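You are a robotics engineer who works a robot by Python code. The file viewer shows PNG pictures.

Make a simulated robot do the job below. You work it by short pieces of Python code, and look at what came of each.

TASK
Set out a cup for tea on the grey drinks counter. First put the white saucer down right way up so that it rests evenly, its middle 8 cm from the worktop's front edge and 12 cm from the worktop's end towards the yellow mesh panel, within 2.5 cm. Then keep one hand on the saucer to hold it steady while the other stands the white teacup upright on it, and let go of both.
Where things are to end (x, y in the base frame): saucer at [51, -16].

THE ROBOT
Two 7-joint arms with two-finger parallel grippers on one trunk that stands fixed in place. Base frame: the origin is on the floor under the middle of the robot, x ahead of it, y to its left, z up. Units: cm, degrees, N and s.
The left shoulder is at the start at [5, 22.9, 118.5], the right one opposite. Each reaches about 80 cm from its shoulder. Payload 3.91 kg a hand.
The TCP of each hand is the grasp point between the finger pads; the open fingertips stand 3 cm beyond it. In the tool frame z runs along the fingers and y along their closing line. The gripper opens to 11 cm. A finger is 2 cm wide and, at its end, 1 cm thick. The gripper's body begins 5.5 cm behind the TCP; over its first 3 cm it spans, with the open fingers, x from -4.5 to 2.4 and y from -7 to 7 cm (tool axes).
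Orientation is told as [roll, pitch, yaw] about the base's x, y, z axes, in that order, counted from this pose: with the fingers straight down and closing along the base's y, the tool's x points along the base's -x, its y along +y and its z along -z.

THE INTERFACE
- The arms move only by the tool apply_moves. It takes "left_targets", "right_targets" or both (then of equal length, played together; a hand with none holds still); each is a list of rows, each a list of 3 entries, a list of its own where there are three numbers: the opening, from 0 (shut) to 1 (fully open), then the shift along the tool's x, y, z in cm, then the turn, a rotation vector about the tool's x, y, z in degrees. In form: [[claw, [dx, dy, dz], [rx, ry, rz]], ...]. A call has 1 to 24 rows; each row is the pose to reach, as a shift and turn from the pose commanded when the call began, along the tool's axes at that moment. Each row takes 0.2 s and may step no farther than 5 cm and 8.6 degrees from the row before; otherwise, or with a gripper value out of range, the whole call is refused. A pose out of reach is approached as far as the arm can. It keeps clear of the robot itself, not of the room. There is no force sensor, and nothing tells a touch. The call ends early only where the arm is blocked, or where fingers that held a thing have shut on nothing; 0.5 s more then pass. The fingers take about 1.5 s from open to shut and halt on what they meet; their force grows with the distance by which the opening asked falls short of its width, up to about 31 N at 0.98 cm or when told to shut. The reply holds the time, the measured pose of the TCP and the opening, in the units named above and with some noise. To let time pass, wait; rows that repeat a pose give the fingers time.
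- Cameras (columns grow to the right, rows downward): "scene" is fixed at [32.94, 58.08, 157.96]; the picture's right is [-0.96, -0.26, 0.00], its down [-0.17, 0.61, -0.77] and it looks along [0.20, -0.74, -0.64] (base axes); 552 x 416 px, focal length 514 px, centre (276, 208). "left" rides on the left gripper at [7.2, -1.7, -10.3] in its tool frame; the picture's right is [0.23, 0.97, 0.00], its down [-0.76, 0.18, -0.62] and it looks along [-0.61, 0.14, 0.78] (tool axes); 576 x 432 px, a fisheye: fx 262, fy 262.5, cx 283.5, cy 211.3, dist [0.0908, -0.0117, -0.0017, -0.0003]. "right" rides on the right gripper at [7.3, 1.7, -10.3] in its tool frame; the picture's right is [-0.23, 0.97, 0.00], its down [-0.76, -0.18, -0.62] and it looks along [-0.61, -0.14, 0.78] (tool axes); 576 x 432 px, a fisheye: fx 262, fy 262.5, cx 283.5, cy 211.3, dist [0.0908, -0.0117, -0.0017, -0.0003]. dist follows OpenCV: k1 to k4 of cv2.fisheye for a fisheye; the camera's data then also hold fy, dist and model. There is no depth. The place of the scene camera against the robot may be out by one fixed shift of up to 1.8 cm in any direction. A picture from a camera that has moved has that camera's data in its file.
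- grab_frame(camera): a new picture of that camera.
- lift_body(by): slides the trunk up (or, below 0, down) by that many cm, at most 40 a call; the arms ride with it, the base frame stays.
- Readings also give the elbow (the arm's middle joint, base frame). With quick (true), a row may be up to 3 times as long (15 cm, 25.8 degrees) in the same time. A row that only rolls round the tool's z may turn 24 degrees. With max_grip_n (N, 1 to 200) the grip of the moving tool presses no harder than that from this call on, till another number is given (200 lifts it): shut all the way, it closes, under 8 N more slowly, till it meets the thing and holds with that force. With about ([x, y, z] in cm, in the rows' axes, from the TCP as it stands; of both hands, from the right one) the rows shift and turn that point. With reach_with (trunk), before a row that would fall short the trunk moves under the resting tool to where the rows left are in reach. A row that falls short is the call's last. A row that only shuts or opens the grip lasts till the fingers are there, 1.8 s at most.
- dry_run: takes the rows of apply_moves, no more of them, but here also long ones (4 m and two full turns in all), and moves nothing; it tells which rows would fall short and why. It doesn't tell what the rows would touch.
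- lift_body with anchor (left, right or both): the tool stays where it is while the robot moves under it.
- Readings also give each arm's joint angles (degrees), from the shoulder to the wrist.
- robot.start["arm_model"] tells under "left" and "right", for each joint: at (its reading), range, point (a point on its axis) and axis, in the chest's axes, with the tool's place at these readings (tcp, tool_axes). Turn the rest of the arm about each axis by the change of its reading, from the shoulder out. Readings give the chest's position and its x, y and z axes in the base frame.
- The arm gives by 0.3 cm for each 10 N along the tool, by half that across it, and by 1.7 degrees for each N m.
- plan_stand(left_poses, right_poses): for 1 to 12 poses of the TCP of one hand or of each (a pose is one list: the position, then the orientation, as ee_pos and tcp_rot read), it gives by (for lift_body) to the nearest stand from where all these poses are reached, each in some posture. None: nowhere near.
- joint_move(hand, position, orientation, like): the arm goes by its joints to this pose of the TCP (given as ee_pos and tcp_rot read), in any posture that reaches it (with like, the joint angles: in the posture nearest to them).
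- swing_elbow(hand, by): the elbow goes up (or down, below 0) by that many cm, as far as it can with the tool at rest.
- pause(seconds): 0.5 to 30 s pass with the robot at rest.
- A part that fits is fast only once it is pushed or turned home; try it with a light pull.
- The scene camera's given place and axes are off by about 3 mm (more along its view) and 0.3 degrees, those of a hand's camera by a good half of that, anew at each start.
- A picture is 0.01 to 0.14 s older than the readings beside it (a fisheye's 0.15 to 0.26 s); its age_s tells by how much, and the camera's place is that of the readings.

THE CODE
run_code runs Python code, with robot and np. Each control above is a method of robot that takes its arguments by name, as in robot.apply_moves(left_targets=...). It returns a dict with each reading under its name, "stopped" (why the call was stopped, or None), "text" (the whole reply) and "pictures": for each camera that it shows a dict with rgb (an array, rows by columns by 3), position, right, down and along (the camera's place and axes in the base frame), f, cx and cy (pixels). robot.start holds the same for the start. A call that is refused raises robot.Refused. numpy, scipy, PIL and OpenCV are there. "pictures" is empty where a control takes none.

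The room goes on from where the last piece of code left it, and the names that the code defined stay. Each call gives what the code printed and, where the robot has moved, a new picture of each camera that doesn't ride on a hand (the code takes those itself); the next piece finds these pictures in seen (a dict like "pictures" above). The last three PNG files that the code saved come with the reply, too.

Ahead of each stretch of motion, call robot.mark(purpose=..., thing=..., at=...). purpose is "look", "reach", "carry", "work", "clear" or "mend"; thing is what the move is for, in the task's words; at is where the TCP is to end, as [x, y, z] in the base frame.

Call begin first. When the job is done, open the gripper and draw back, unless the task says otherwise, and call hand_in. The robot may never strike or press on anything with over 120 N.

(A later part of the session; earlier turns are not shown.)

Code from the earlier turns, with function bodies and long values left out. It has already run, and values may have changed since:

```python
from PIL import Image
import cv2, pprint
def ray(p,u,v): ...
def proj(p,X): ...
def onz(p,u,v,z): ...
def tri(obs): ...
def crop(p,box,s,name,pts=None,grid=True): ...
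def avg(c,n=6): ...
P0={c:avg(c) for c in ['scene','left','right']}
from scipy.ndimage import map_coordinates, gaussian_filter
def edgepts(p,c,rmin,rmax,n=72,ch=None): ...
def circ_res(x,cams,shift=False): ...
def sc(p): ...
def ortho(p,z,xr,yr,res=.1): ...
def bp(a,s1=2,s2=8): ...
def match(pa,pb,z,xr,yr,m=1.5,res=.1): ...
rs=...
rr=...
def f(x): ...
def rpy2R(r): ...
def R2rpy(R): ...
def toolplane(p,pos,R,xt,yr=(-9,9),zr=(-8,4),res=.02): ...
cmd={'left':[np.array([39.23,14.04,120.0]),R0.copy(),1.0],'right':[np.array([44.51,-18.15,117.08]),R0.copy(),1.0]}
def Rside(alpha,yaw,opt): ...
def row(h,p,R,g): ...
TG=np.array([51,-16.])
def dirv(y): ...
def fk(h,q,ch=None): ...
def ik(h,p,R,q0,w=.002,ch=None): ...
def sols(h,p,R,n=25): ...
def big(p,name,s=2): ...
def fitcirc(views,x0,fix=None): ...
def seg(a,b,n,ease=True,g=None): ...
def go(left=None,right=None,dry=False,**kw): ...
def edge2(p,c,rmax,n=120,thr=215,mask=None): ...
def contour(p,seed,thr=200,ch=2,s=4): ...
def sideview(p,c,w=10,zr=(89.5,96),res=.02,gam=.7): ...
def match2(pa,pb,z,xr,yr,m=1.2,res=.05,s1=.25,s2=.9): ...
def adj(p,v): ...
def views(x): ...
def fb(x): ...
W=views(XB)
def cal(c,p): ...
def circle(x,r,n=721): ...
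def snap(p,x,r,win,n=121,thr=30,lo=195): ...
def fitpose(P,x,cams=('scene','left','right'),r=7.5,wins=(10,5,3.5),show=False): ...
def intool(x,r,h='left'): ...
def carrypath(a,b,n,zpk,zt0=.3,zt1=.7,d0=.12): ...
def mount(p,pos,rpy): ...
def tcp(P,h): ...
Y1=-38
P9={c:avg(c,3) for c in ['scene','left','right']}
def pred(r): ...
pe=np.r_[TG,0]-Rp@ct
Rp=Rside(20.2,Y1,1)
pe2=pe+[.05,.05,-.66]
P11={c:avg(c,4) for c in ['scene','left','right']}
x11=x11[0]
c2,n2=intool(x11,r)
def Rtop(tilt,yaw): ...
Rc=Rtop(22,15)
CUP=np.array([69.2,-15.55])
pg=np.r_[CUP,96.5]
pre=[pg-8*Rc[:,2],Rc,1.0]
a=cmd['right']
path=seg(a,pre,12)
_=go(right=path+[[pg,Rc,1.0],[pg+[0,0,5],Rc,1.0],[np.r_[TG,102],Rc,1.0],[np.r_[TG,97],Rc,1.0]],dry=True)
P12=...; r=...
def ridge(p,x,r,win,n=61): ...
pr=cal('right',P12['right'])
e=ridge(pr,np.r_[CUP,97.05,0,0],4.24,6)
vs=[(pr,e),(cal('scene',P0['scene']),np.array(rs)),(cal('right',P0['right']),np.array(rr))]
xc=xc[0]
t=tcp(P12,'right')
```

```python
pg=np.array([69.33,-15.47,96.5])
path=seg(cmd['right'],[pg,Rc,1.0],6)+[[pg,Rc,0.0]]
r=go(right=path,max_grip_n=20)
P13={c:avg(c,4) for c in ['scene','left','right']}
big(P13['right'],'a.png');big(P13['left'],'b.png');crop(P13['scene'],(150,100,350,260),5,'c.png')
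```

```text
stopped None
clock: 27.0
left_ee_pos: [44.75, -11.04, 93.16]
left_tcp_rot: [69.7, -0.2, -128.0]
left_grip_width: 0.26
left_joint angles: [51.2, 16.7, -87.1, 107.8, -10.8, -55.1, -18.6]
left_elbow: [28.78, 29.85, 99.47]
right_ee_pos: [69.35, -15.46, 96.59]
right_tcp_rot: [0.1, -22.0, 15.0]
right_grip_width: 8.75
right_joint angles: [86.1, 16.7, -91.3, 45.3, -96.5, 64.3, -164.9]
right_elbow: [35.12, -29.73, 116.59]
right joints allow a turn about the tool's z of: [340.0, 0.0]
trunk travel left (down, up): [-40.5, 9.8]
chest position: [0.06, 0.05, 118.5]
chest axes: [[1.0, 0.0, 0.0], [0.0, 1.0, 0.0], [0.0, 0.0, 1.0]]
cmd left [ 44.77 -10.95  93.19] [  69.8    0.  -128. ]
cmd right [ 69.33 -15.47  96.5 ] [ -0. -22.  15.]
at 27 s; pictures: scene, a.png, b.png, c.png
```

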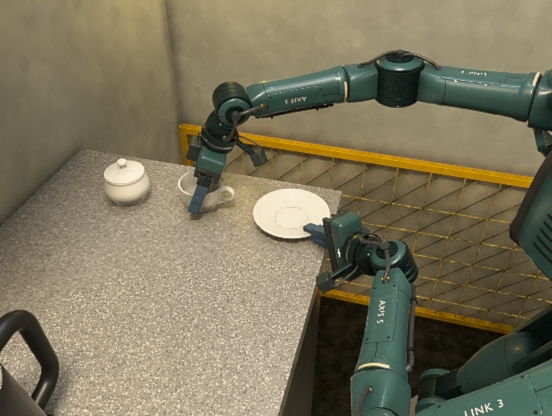

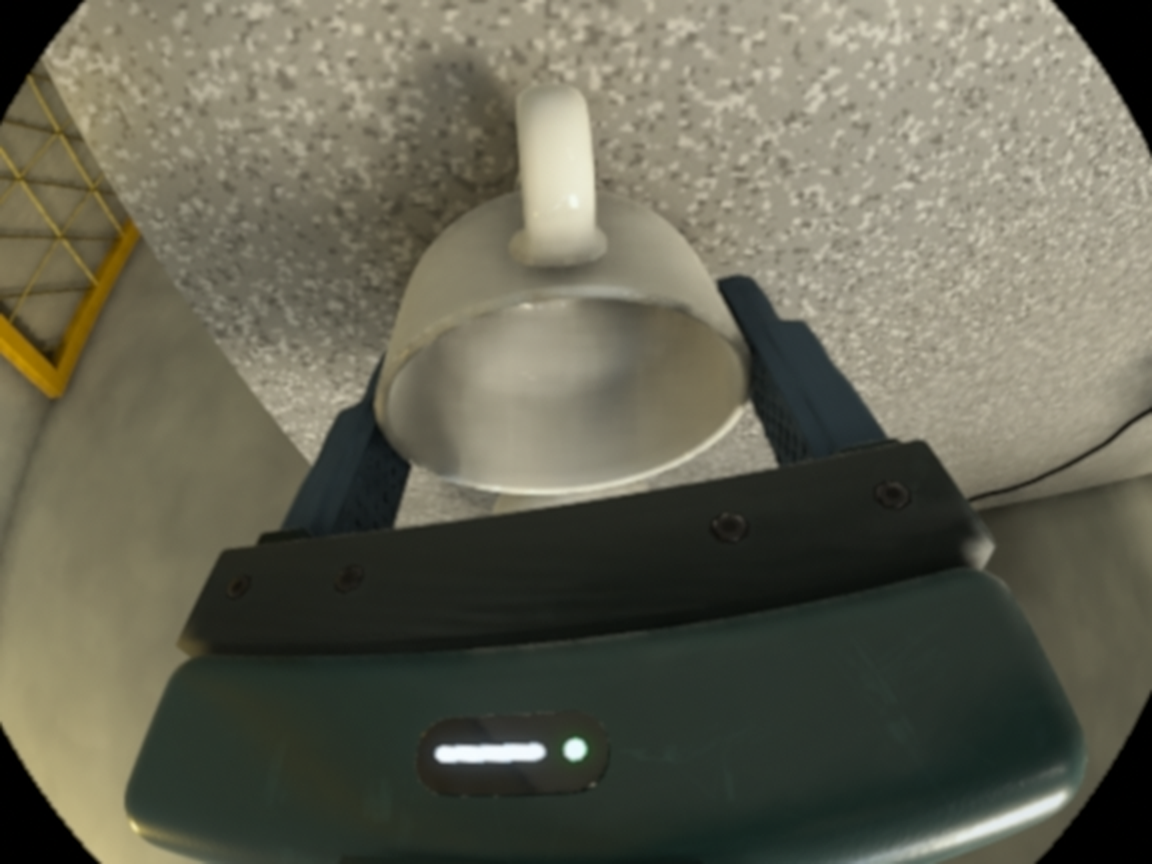

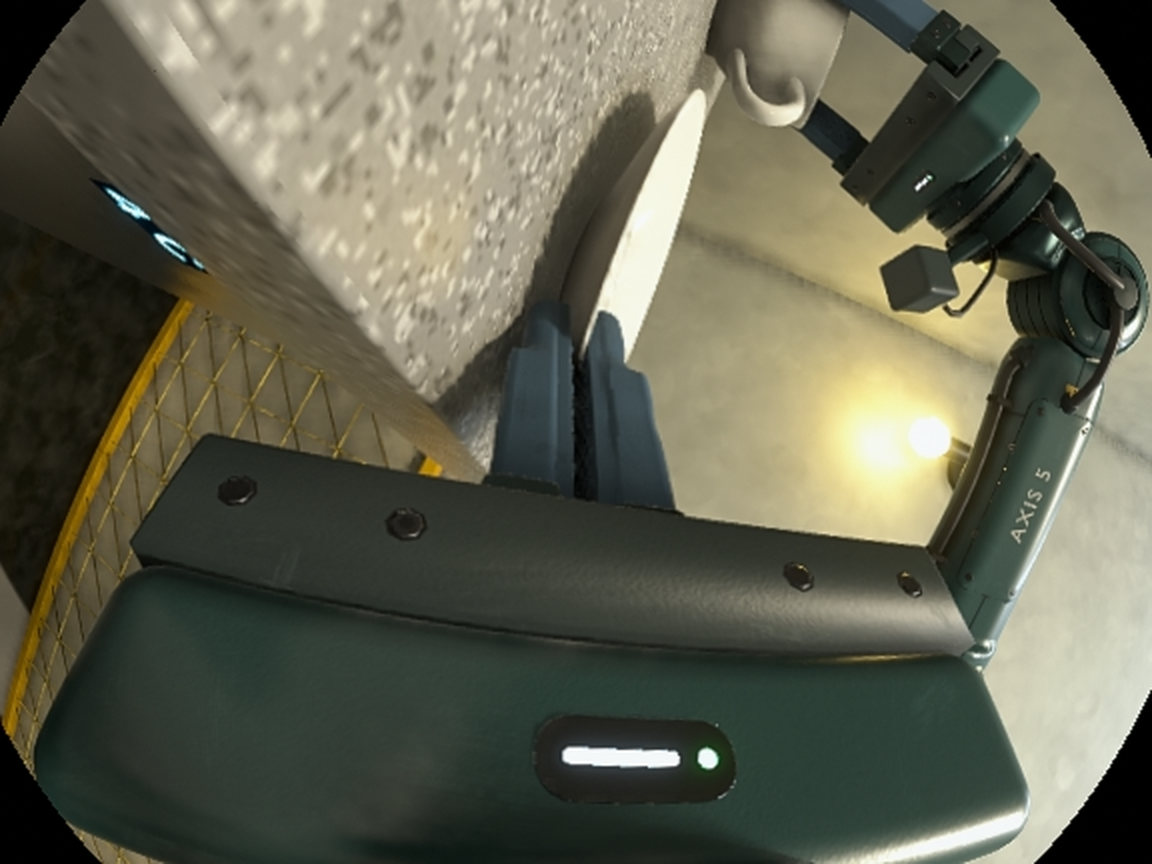

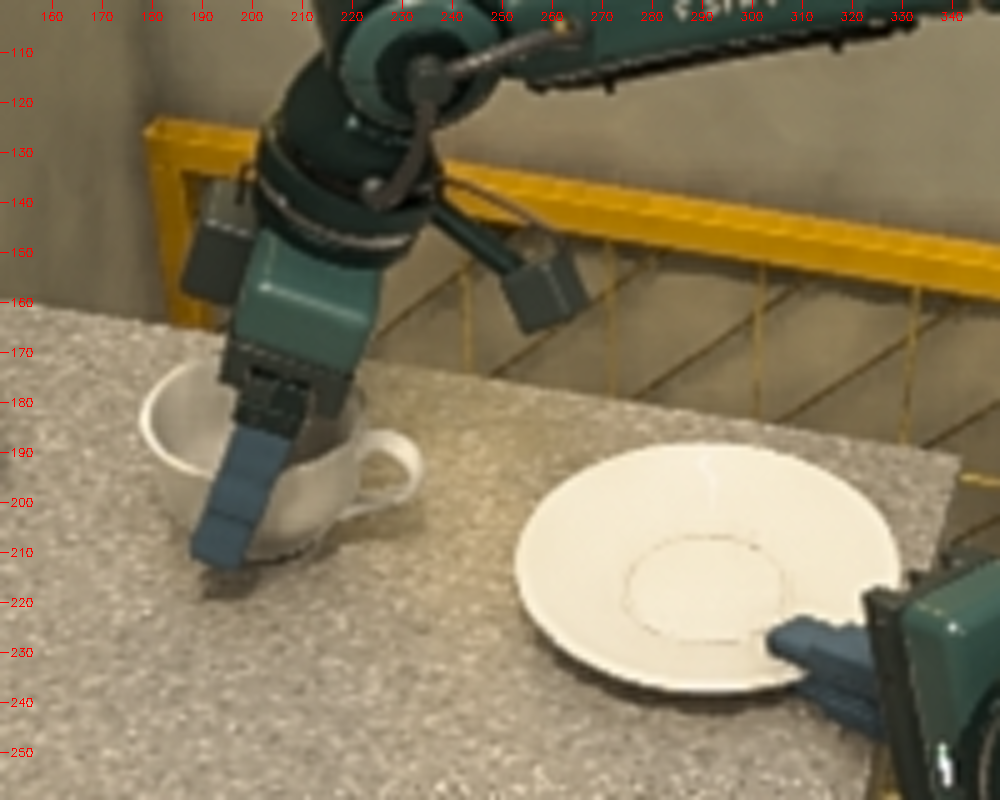

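```python
SP=np.array([51.02,-16.06])
ph=np.r_[SP+[.08,-.03],98.6]
robot.mark(purpose='carry',thing='white teacup',at=[51.1,-16.1,97.0])
path=carrypath(cmd['right'],[ph,Rc,0.0],18,100.8,zt0=.36,zt1=.68,d0=.14)
_=go(right=path,dry=True)
if 'every row is in reach' in _['text']:
    r=go(right=path)
    P14={c:avg(c,4) for c in ['scene','left','right']}
    big(P14['right'],'a.png');big(P14['left'],'b.png')
    Image.fromarray(sideview(cal('left',P14['left']),SP,w=10,zr=(88,101))).save('c.png')
```

```text
every row is in reach
stopped None
clock: 31.0
left_ee_pos: [44.76, -11.03, 93.15]
left_tcp_rot: [69.8, -0.2, -128.0]
left_grip_width: 0.26
left_joint angles: [51.1, 16.7, -87.1, 107.7, -11.0, -55.1, -18.5]
left_elbow: [28.43, 29.98, 99.47]
right_ee_pos: [51.07, -16.09, 98.54]
right_tcp_rot: [0.1, -22.0, 15.0]
right_grip_width: 8.73
right_joint angles: [91.5, 45.0, -96.3, 107.0, -107.4, 70.0, -129.3]
right_elbow: [28.35, -43.39, 119.05]
right joints allow a turn about the tool's z of: [310.0, -40.0]
trunk travel left (down, up): [-40.5, 9.8]
chest position: [0.05, 0.06, 118.49]
chest axes: [[1.0, 0.0, -0.0002], [0.0, 1.0, 0.0001], [0.0002, -0.0001, 1.0]]
cmd left [ 44.77 -10.95  93.19] [  69.8    0.  -128. ]
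cmd right [ 51.1  -16.09  98.6 ] [  0. -22.  15.]
at 31 s; pictures: scene, a.png, b.png, c.png
```

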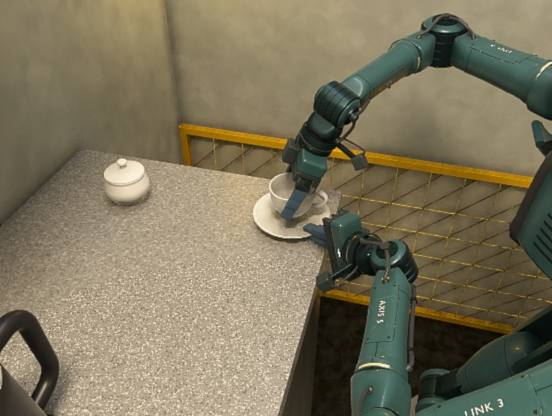

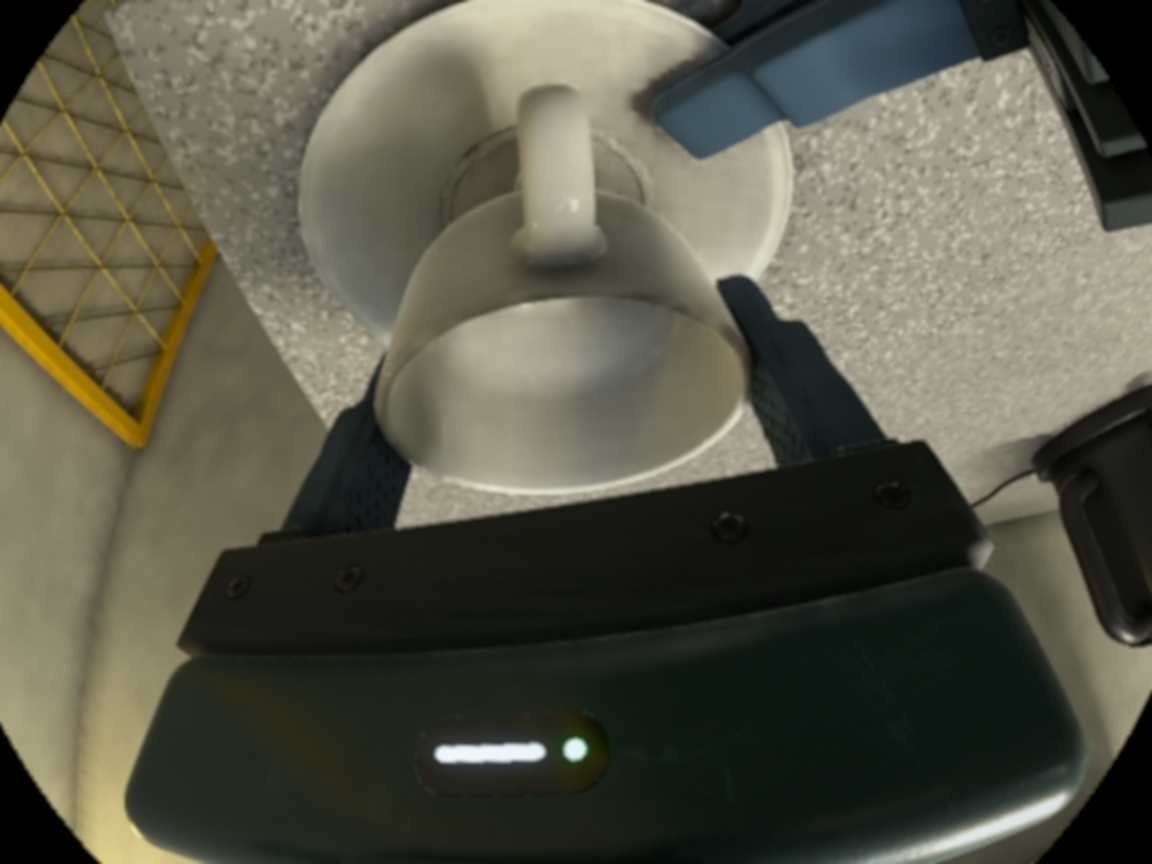

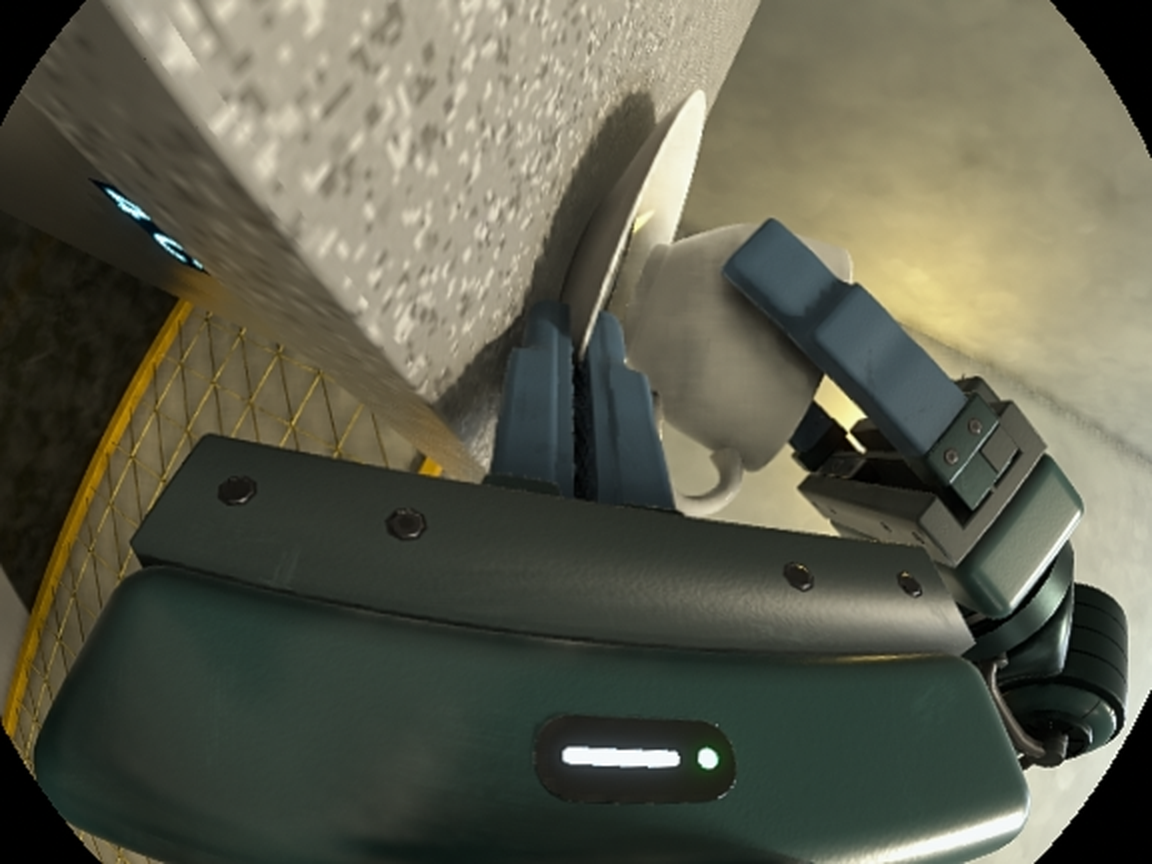

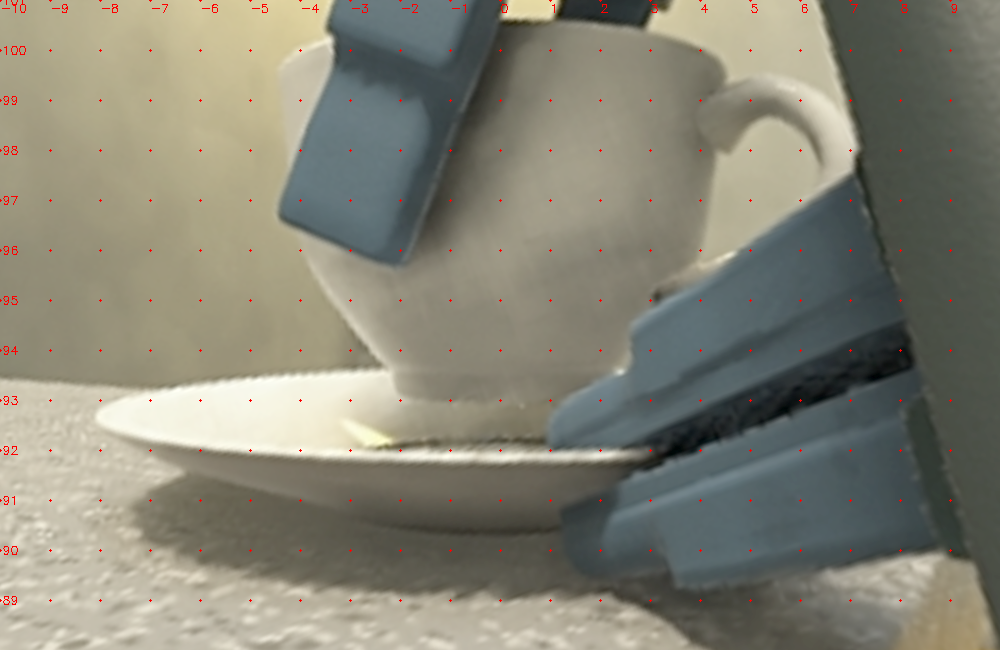

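```python
pd=np.r_[ph[:2]+[.02,0],96.97]
r=go(right=seg(cmd['right'],[pd,Rc,0.0],6))
P15={c:avg(c,4) for c in ['scene','left','right']}
big(P15['right'],'a.png');big(P15['left'],'b.png')
Image.fromarray(sideview(cal('left',P15['left']),SP,w=10,zr=(88,101))).save('c.png')
t=tcp(P15,'right');print(t[0],R2rpy(t[1]));t=tcp(P14,'right');print(t[0],R2rpy(t[1]));t=tcp(P13,'right');print(t[0],R2rpy(t[1]))
```

```text
stopped None
clock: 32.5
left_ee_pos: [44.76, -11.03, 93.14]
left_tcp_rot: [69.8, -0.2, -128.0]
left_grip_width: 0.26
left_joint angles: [51.1, 16.7, -87.2, 107.7, -11.0, -55.0, -18.5]
left_elbow: [28.43, 29.98, 99.47]
right_ee_pos: [51.21, -16.04, 97.11]
right_tcp_rot: [0.1, -22.0, 15.0]
right_grip_width: 8.73
right_joint angles: [90.0, 44.6, -97.0, 106.4, -109.0, 68.7, -128.9]
right_elbow: [28.72, -43.35, 118.23]
right joints allow a turn about the tool's z of: [340.0, -40.0]
trunk travel left (down, up): [-40.5, 9.8]
chest position: [0.04, 0.07, 118.49]
chest axes: [[1.0, 0.0, -0.0001], [0.0, 1.0, 0.0], [0.0001, 0.0, 1.0]]
cmd left [ 44.77 -10.95  93.19] [  69.8    0.  -128. ]
cmd right [ 51.12 -16.09  96.97] [  0. -22.  15.]
[ 51.1  -16.1   97.07] [  0.12 -21.99  15.16]
[ 50.92 -16.24  98.43] [  0.18 -21.99  15.  ]
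[ 69.22 -15.36  96.41] [  0.13 -22.09  15.16]
at 33 s; pictures: scene, a.png, b.png, c.png
```

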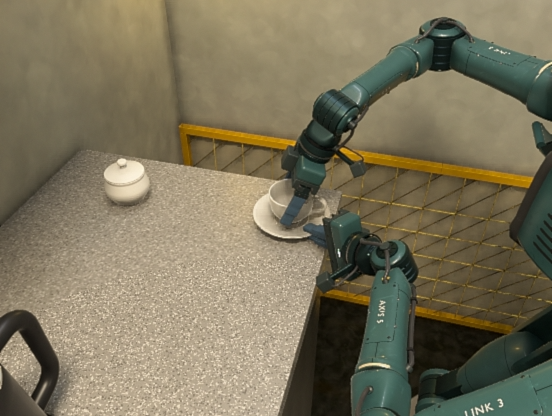

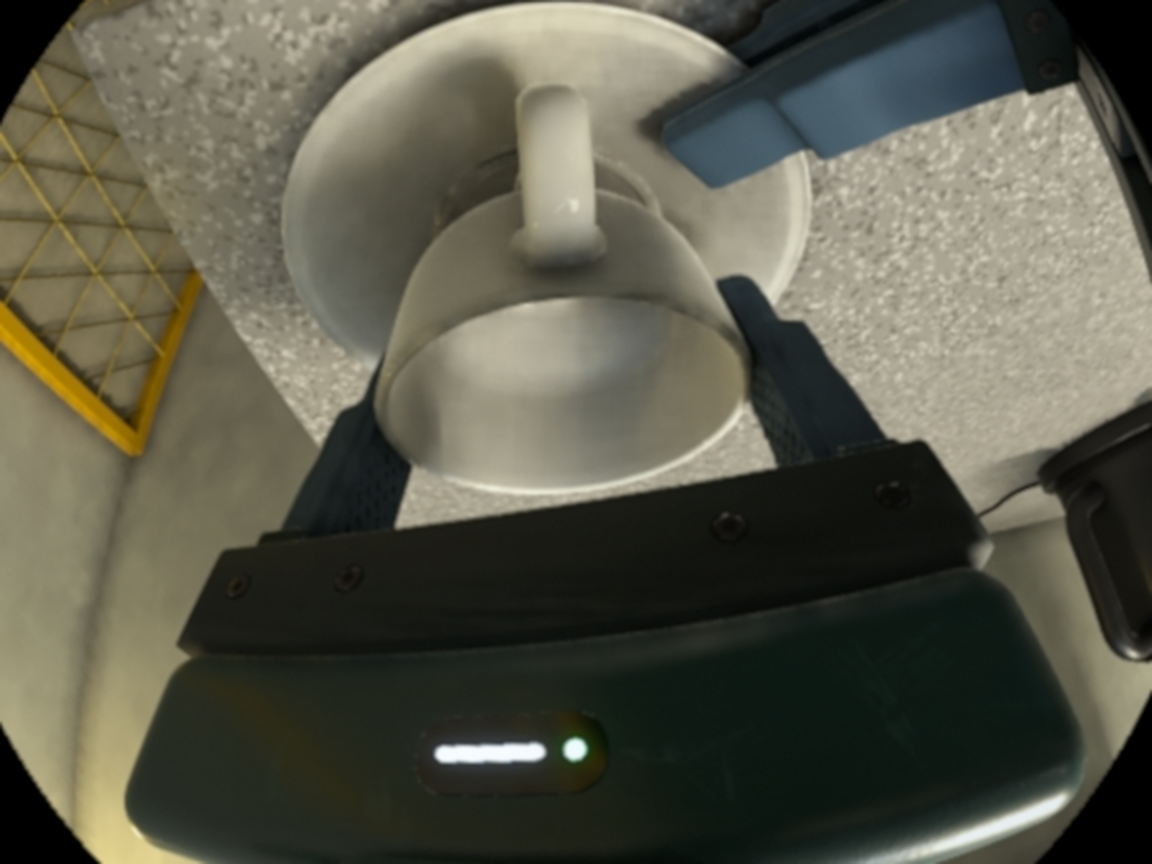

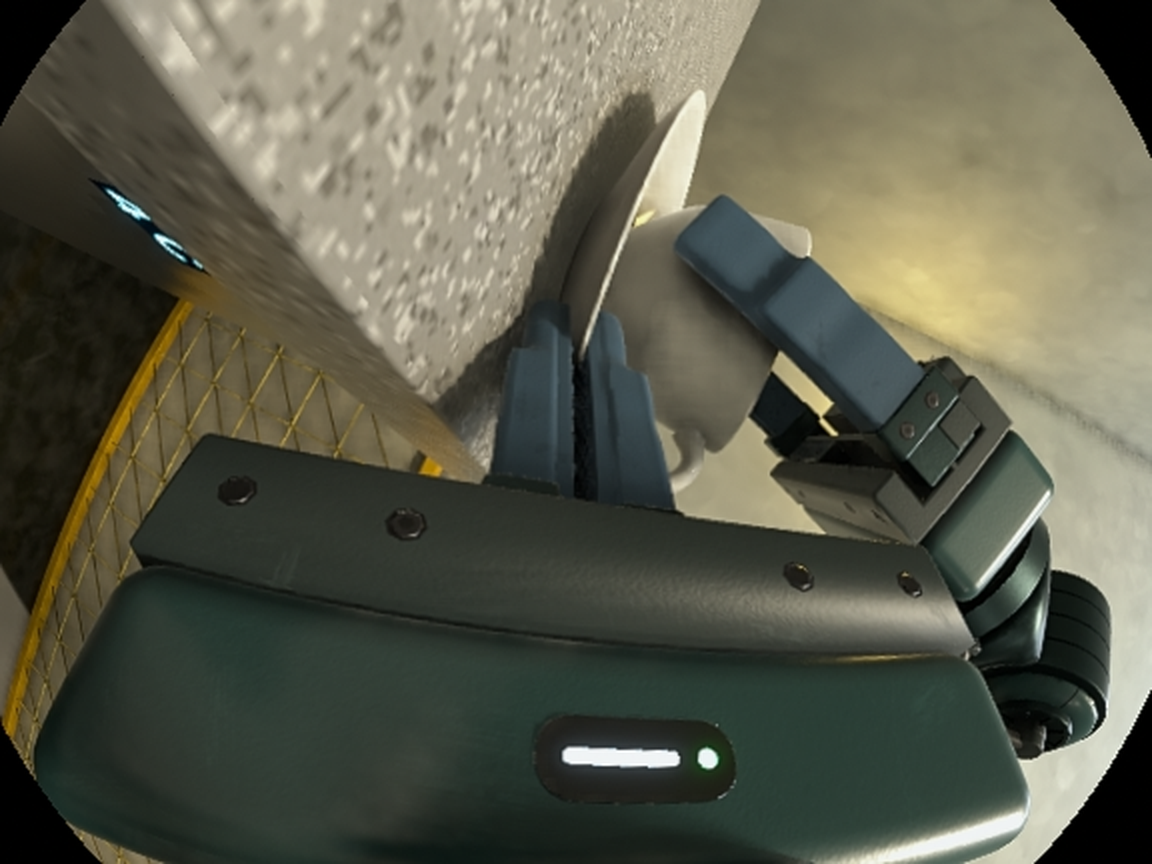

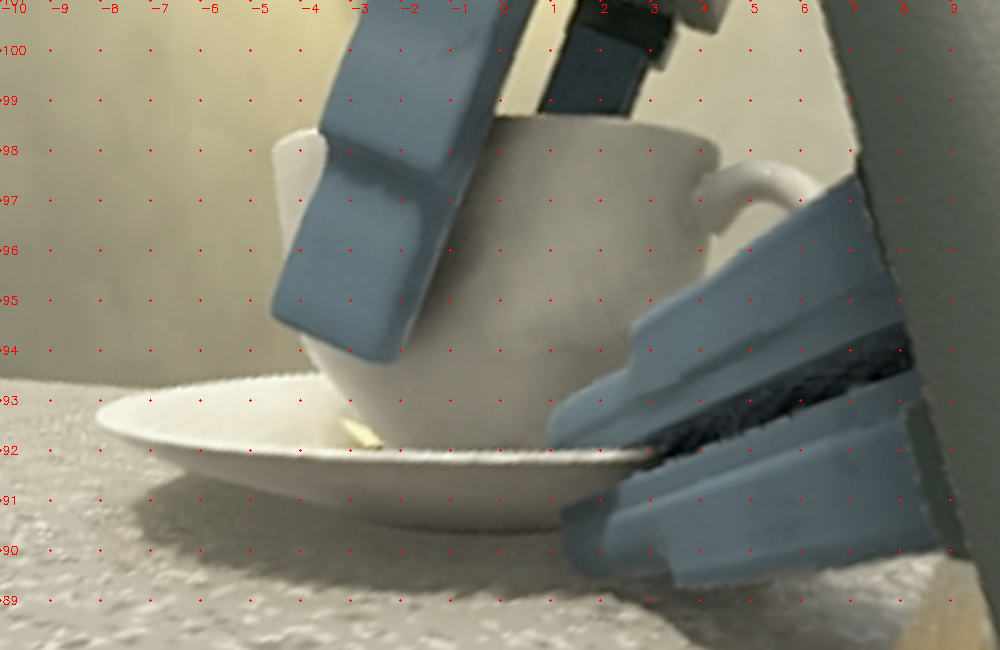

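```python
def shift(pa,pb,box):
    x0,y0,x1,y1=box
    f=lambda p:cv2.GaussianBlur(p['rgb'].astype(np.float32).mean(2),(0,0),.8)-cv2.GaussianBlur(p['rgb'].astype(np.float32).mean(2),(0,0),3)
    w=np.eye(2,3,dtype=np.float32)
    cc,w=cv2.findTransformECC(f(pa)[y0:y1,x0:x1],f(pb)[y0:y1,x0:x1],w,cv2.MOTION_TRANSLATION,(3,100,1e-6),None,1);return round(cc,2),w[:,2]
for n,(a,b) in {'13-14':(P13,P14),'14-15':(P14,P15),'13-15':(P13,P15)}.items():
    print(n,'cup far rim',shift(a['right'],b['right'],(225,234,290,249)),'near rim',shift(a['right'],b['right'],(230,140,340,165)),'handle',shift(a['right'],b['right'],(250,36,302,75)),'| saucer',shift(a['left'],b['left'],(335,38,358,70)),'table',shift(a['left'],b['left'],(130,20,230,100)))
# well floor: dark inner ring in several views
def dark(p,x,r,win,n=49):
    uv=proj(p,circle(x,r,n));t=np.gradient(uv,axis=0);t/=np.linalg.norm(t,axis=1)[:,None];nn=np.c_[t[:,1],-t[:,0]]
    g=p['rgb'][...,2].astype(float);out=[];ss=np.arange(-win,win,.1)
    for u,k in zip(uv[:-1],nn[:-1]):
        v=map_coordinates(g,[u[1]+ss*k[1],u[0]+ss*k[0]],order=3);j=v.argmin()
        if 3<j<len(ss)-4 and min(v[:j].max(),v[j:].max())-v[j]>4: out.append(u+ss[j]*k)
    return np.array(out)
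xx=np.r_[58.91,17.2,91.7,0,0]
print('ring',fitcirc([(W[k],dark(W[k],xx,3.2,3)) for k in ['L0','L1','R0','S0']],[58.9,17.2,91.7,3.2]),'rim 93.11 table 91.04')
```

```text
Traceback (most recent call last):
  File "code32", line 8, in <module>
    print(n,'cup far rim',shift(a['right'],b['right'],(225,234,290,249)),'near rim',shift(a['right'],b['right'],(230,140,340,165)),'handle',shift(a['right'],b['right'],(250,36,302,75)),'| saucer',shift(a['left'],b['left'],(335,38,358,70)),'table',shift(a['left'],b['left'],(130,20,230,100)))
                                                                                    ~~~~~^^^^^^^^^^^^^^^^^^^^^^^^^^^^^^^^^^^^^^^^^
  File "code32", line 6, in shift
    cc,w=cv2.findTransformECC(f(pa)[y0:y1,x0:x1],f(pb)[y0:y1,x0:x1],w,cv2.MOTION_TRANSLATION,(3,100,1e-6),None,1);return round(cc,2),w[:,2]
         ~~~~~~~~~~~~~~~~~~~~^^^^^^^^^^^^^^^^^^^^^^^^^^^^^^^^^^^^^^^^^^^^^^^^^^^^^^^^^^^^^^^^^^^^^^^^^^^^^^^^^^^^
cv2.error: OpenCV(4.12.0) /io/opencv/modules/video/src/ecc.cpp:574: error: (-7:Iterations do not converge) NaN encountered. in function 'findTransformECC'
at 33 s; pictures: none, as the robot has not moved
```

```python
def prof(p,u0,u1,v0,v1):
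    g=p['rgb'][v0:v1,u0:u1].astype(float).mean((1,2));d=np.abs(np.diff(g));j=d.argmax();k=np.arange(max(j-2,0),min(j+3,len(d)));return round(v0+.5+(d[k]**2*k).sum()/(d[k]**2).sum(),2)
for n,P in (('13',P13),('14',P14),('15',P15)):
    print(n,prof(P['right'],305,315,143,158),prof(P['right'],270,282,243,248),prof(P['right'],275,285,37,48))
def dark(p,x,r,win,n=49):
    uv=proj(p,circle(x,r,n));t=np.gradient(uv,axis=0);t/=np.linalg.norm(t,axis=1)[:,None];nn=np.c_[t[:,1],-t[:,0]]
    g=p['rgb'][...,2].astype(float);out=[];ss=np.arange(-win,win,.1)
    for u,k in zip(uv[:-1],nn[:-1]):
        v=map_coordinates(g,[u[1]+ss*k[1],u[0]+ss*k[0]],order=3);j=v.argmin()
        if 3<j<len(ss)-4 and min(v[:j].max(),v[j:].max())-v[j]>4: out.append(u+ss[j]*k)
    return np.array(out)
xx=np.r_[58.91,17.2,91.7,0,0]
print('ring',fitcirc([(W[k],dark(W[k],xx,3.2,3)) for k in ['L0','L1','R0','S0']],[58.9,17.2,91.7,3.2]),'rim 93.11 table 91.04')
# true drop of the right hand seen from the still left camera (same camera pose for both)
pl=cal('left',P14['left']);pb=dict(pl);pb['rgb']=P15['left']['rgb']
A=sideview(pl,SP,w=6,zr=(90,101),res=.0125);B=sideview(pb,SP,w=6,zr=(90-1.63,101-1.63),res=.0125)
n=min(len(A),len(B));Image.fromarray(np.dstack([A[:n,:,1],B[:n,:,1],B[:n,:,1]])).save('a.png')
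d=np.clip(128+6*(P15['left']['rgb'].astype(int)-P14['left']['rgb']),0,255).astype(np.uint8);big({'rgb':d},'b.png')
d=np.clip(128+6*(P15['right']['rgb'].astype(int)-P14['right']['rgb']),0,255).astype(np.uint8);big({'rgb':d},'c.png')
```

```text
13 148.66 246.12 45.71
14 149.17 245.95 41.95
15 149.16 245.87 42.29
ring (array([58.98, 17.17, 91.57,  3.24]), np.float64(0.5899729276844732)) rim 93.11 table 91.04
at 33 s; pictures: a.png, b.png, c.png
```

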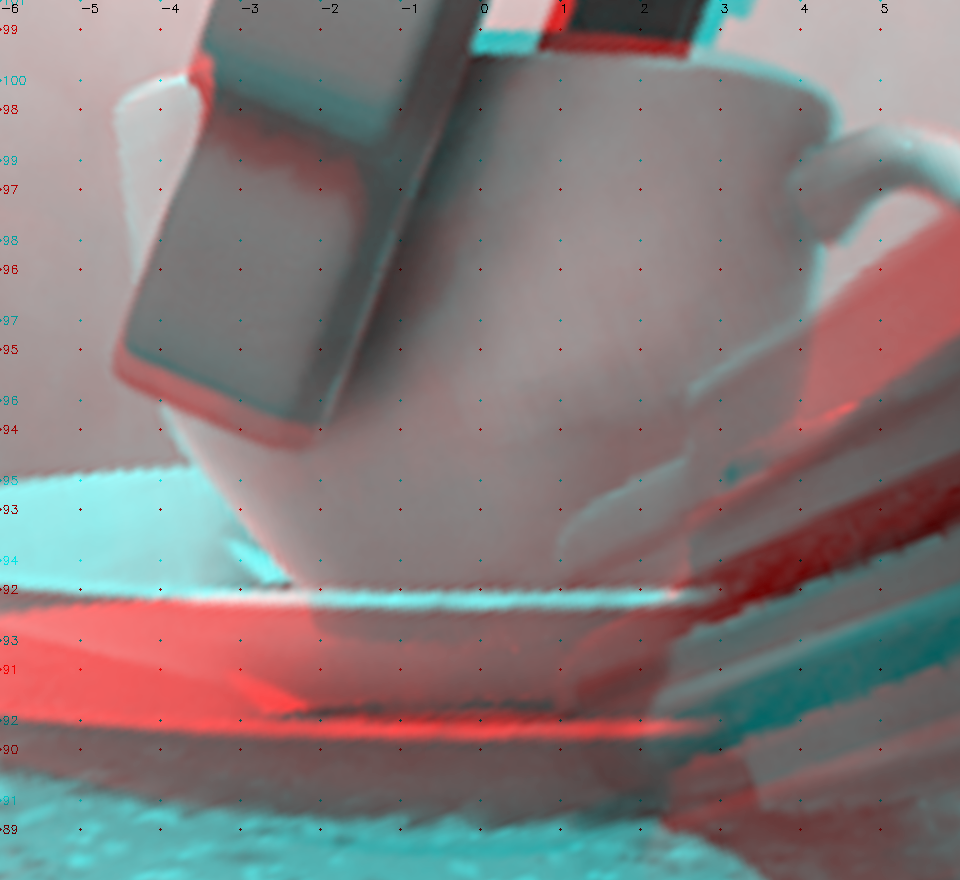

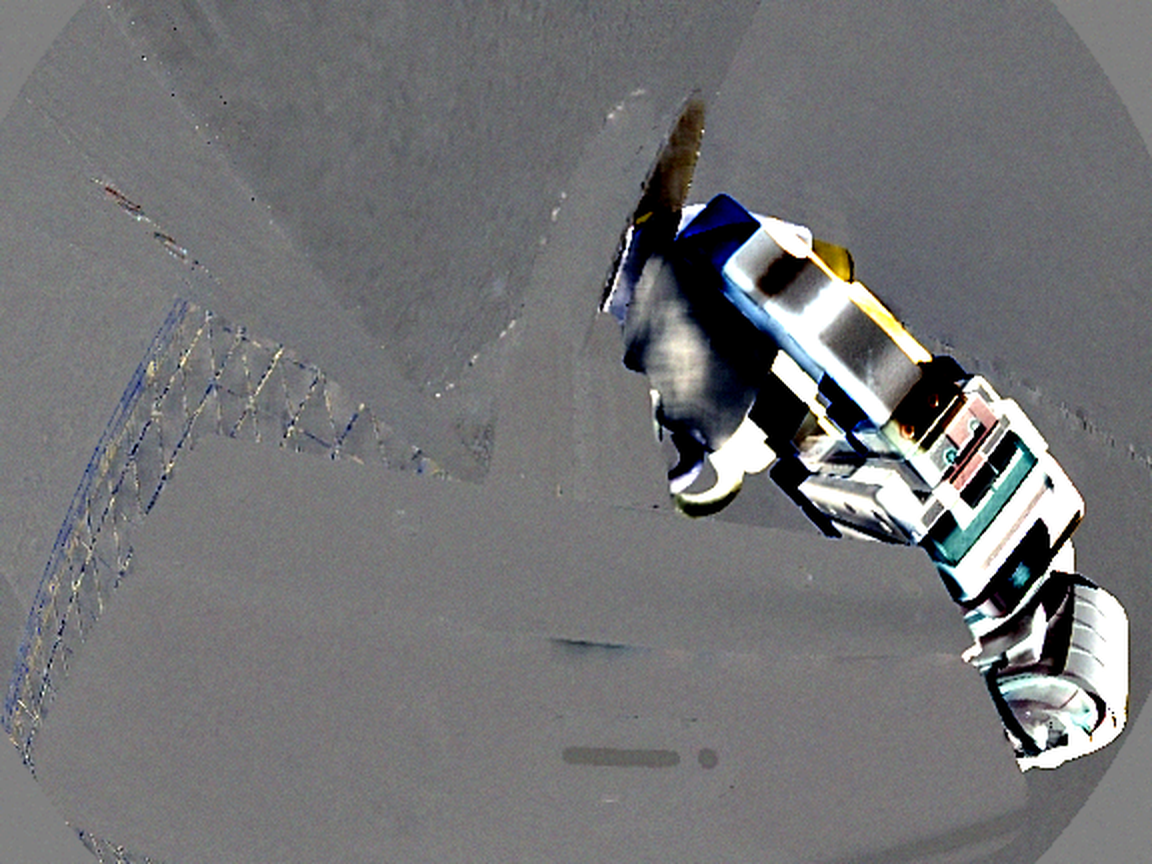

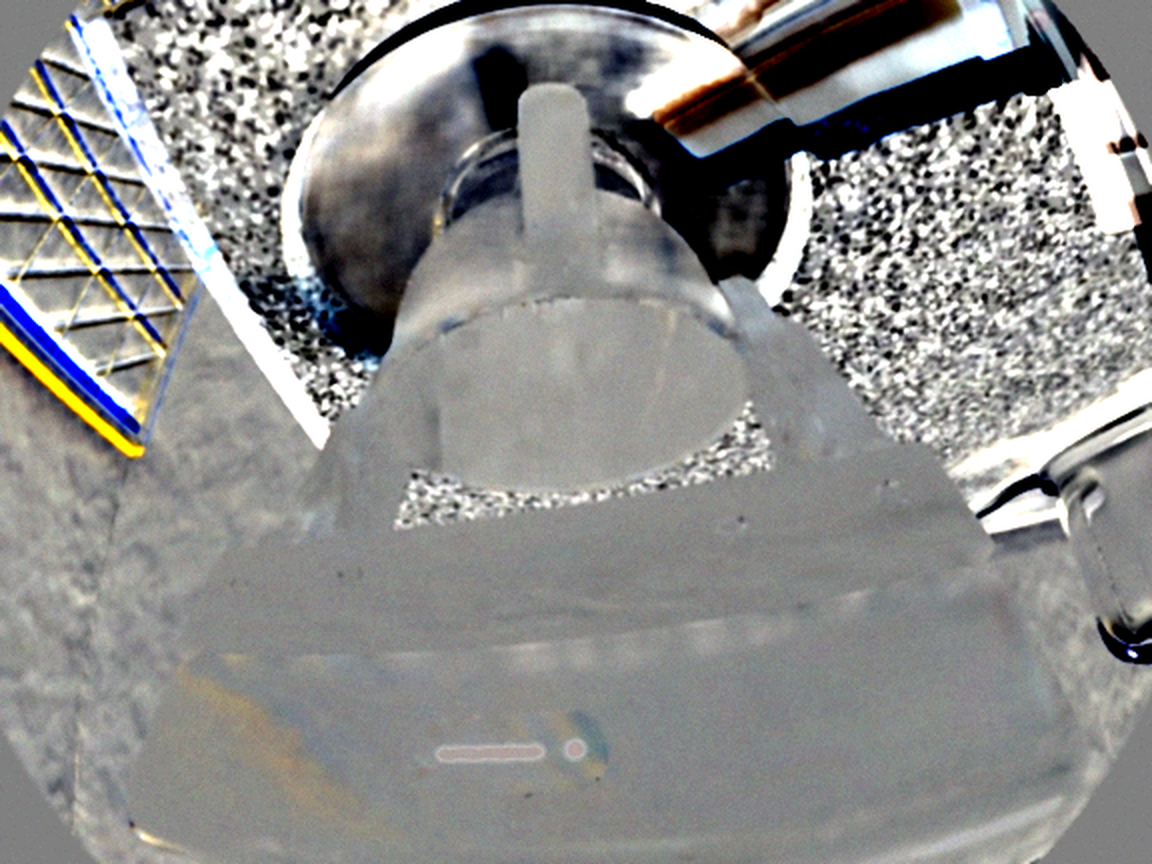

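```python
pd2=pd+[0,0,-.22]
r=go(right=seg(cmd['right'],[pd2,Rc,0.0],2))
P16={c:avg(c,4) for c in ['scene','left','right']}
P=P16;print(prof(P['right'],305,315,143,158),prof(P['right'],270,282,243,248),prof(P['right'],275,285,37,48))
d=np.clip(128+6*(P16['left']['rgb'].astype(int)-P15['left']['rgb']),0,255).astype(np.uint8);big({'rgb':d},'b.png')
d=np.clip(128+6*(P16['right']['rgb'].astype(int)-P15['right']['rgb']),0,255).astype(np.uint8);big({'rgb':d},'c.png')
pb=dict(pl);pb['rgb']=P16['left']['rgb'];pa=dict(pl);pa['rgb']=P15['left']['rgb']
A=sideview(pa,SP,w=6,zr=(90,101),res=.0125);B=sideview(pb,SP,w=6,zr=(90,101),res=.0125)
print('rim drop cm',(prof({'rgb':B},590,630,170,215)-prof({'rgb':A},590,630,170,215))*.0125/1.25)
```

```text
stopped None
clock: 33.0
left_ee_pos: [44.76, -11.03, 93.13]
left_tcp_rot: [69.8, -0.1, -128.0]
left_grip_width: 0.26
left_joint angles: [51.1, 16.7, -87.2, 107.6, -11.0, -55.0, -18.5]
left_elbow: [28.43, 29.98, 99.47]
right_ee_pos: [51.23, -16.03, 97.09]
right_tcp_rot: [0.1, -22.1, 15.0]
right_grip_width: 8.73
right_joint angles: [89.9, 44.6, -97.0, 106.3, -109.1, 68.6, -129.0]
right_elbow: [28.72, -43.35, 118.23]
right joints allow a turn about the tool's z of: [340.0, -40.0]
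trunk travel left (down, up): [-40.5, 9.8]
chest position: [0.02, 0.07, 118.49]
chest axes: [[1.0, 0.0, 0.0001], [0.0, 1.0, 0.0], [-0.0001, 0.0, 1.0]]
cmd left [ 44.77 -10.95  93.19] [  69.8    0.  -128. ]
cmd right [ 51.12 -16.09  96.75] [  0. -22.  15.]
149.24 245.98 42.26
rim drop cm 0.008499999999999943
at 33 s; pictures: scene, b.png, c.png
```

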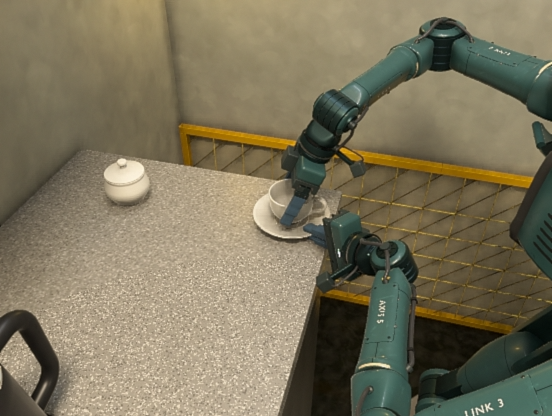

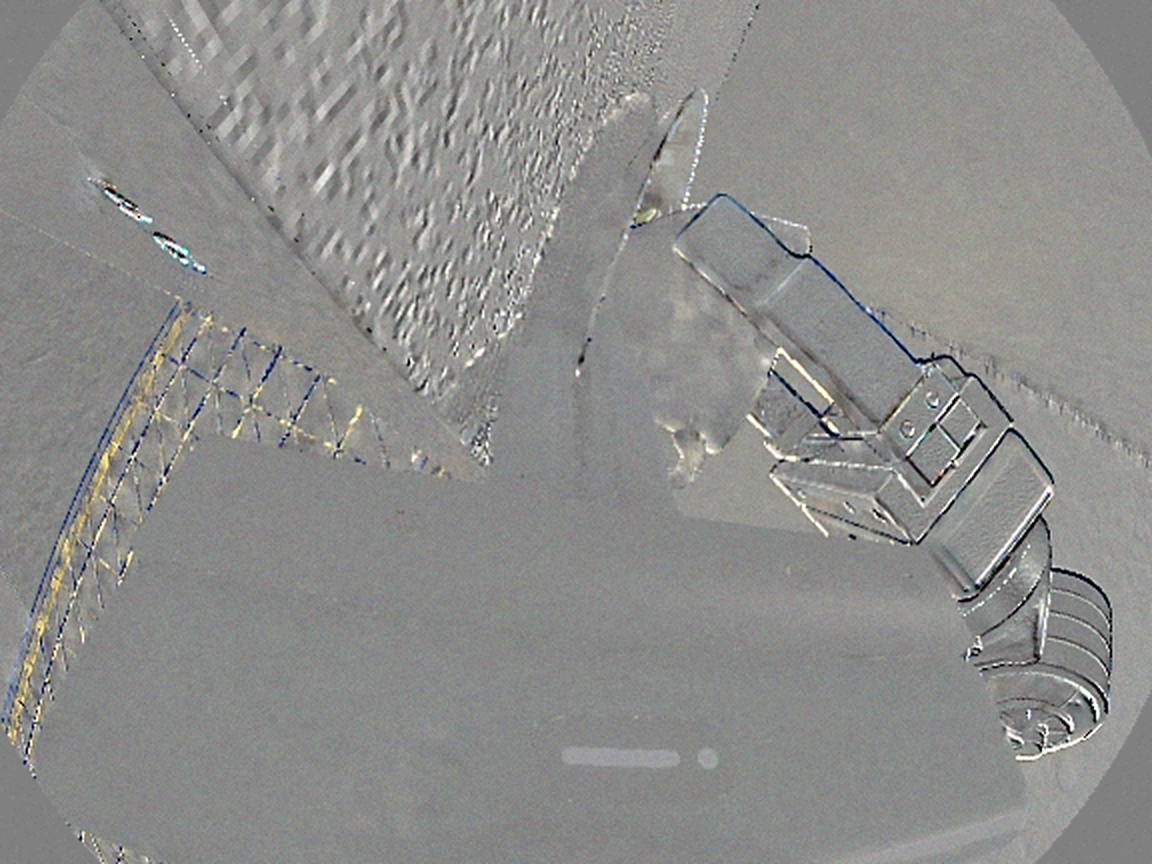

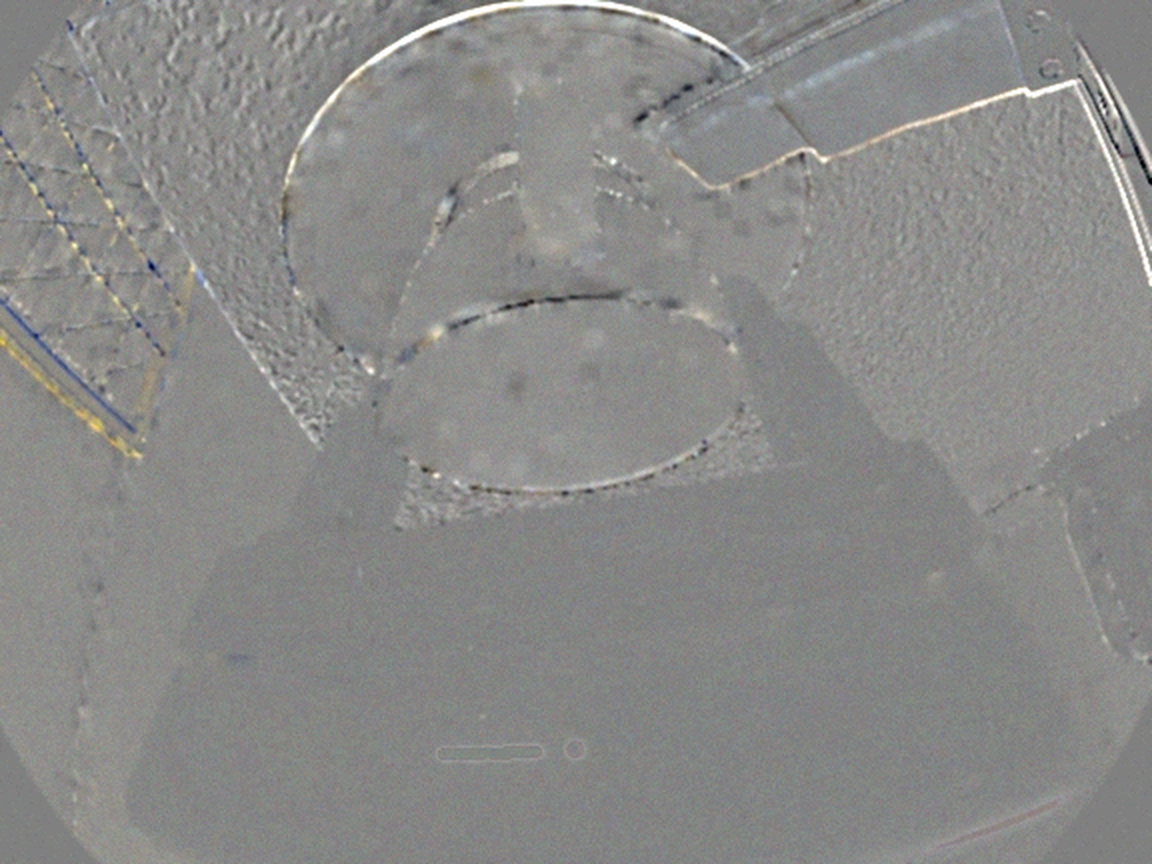

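```python
p0=pd+[0,0,.08];pe=np.array([48,-20,112.])
path=[[pd,Rc,0.84],[p0,Rc,0.95],[p0+[0,0,.03],Rc,1.0],[p0+[0,0,.08],Rc,1.0]]
for i in range(1,11):
    t=i/10;s=t*t*(3-2*t);p=p0+[0,0,.08]+(pe-p0)*np.array([max(0,(s-.35)/.65)**1.5]*2+[s]);path.append([p,Rc,1.0])
robot.mark(purpose='clear',thing='white teacup',at=pe.tolist())
r=go(right=path)
P17={c:avg(c,4) for c in ['scene','left','right']}
big(P17['right'],'a.png');big(P17['left'],'b.png')
Image.fromarray(sideview(cal('left',P17['left']),SP,w=10,zr=(88,101),gam=.5)).save('c.png')
```

```text
stopped None
clock: 36.5
left_ee_pos: [44.76, -11.04, 93.12]
left_tcp_rot: [69.7, -0.1, -128.0]
left_grip_width: 0.24
left_joint angles: [51.1, 16.7, -87.2, 107.6, -11.0, -55.1, -18.6]
left_elbow: [28.43, 29.98, 99.47]
right_ee_pos: [47.95, -20.05, 112.27]
right_tcp_rot: [0.1, -22.1, 15.0]
right_grip_width: 11.0
right_joint angles: [105.4, 52.8, -87.5, 111.1, -91.2, 84.3, -135.9]
right_elbow: [24.91, -46.53, 124.23]
right joints allow a turn about the tool's z of: [300.0, -30.0]
trunk travel left (down, up): [-40.5, 9.8]
chest position: [0.03, 0.07, 118.47]
chest axes: [[1.0, 0.0, 0.0], [0.0, 1.0, 0.0], [0.0, 0.0, 1.0]]
cmd left [ 44.77 -10.95  93.19] [  69.8    0.  -128. ]
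cmd right [ 48.   -20.   112.08] [ -0. -22.  15.]
at 36 s; pictures: scene, a.png, b.png, c.png
```

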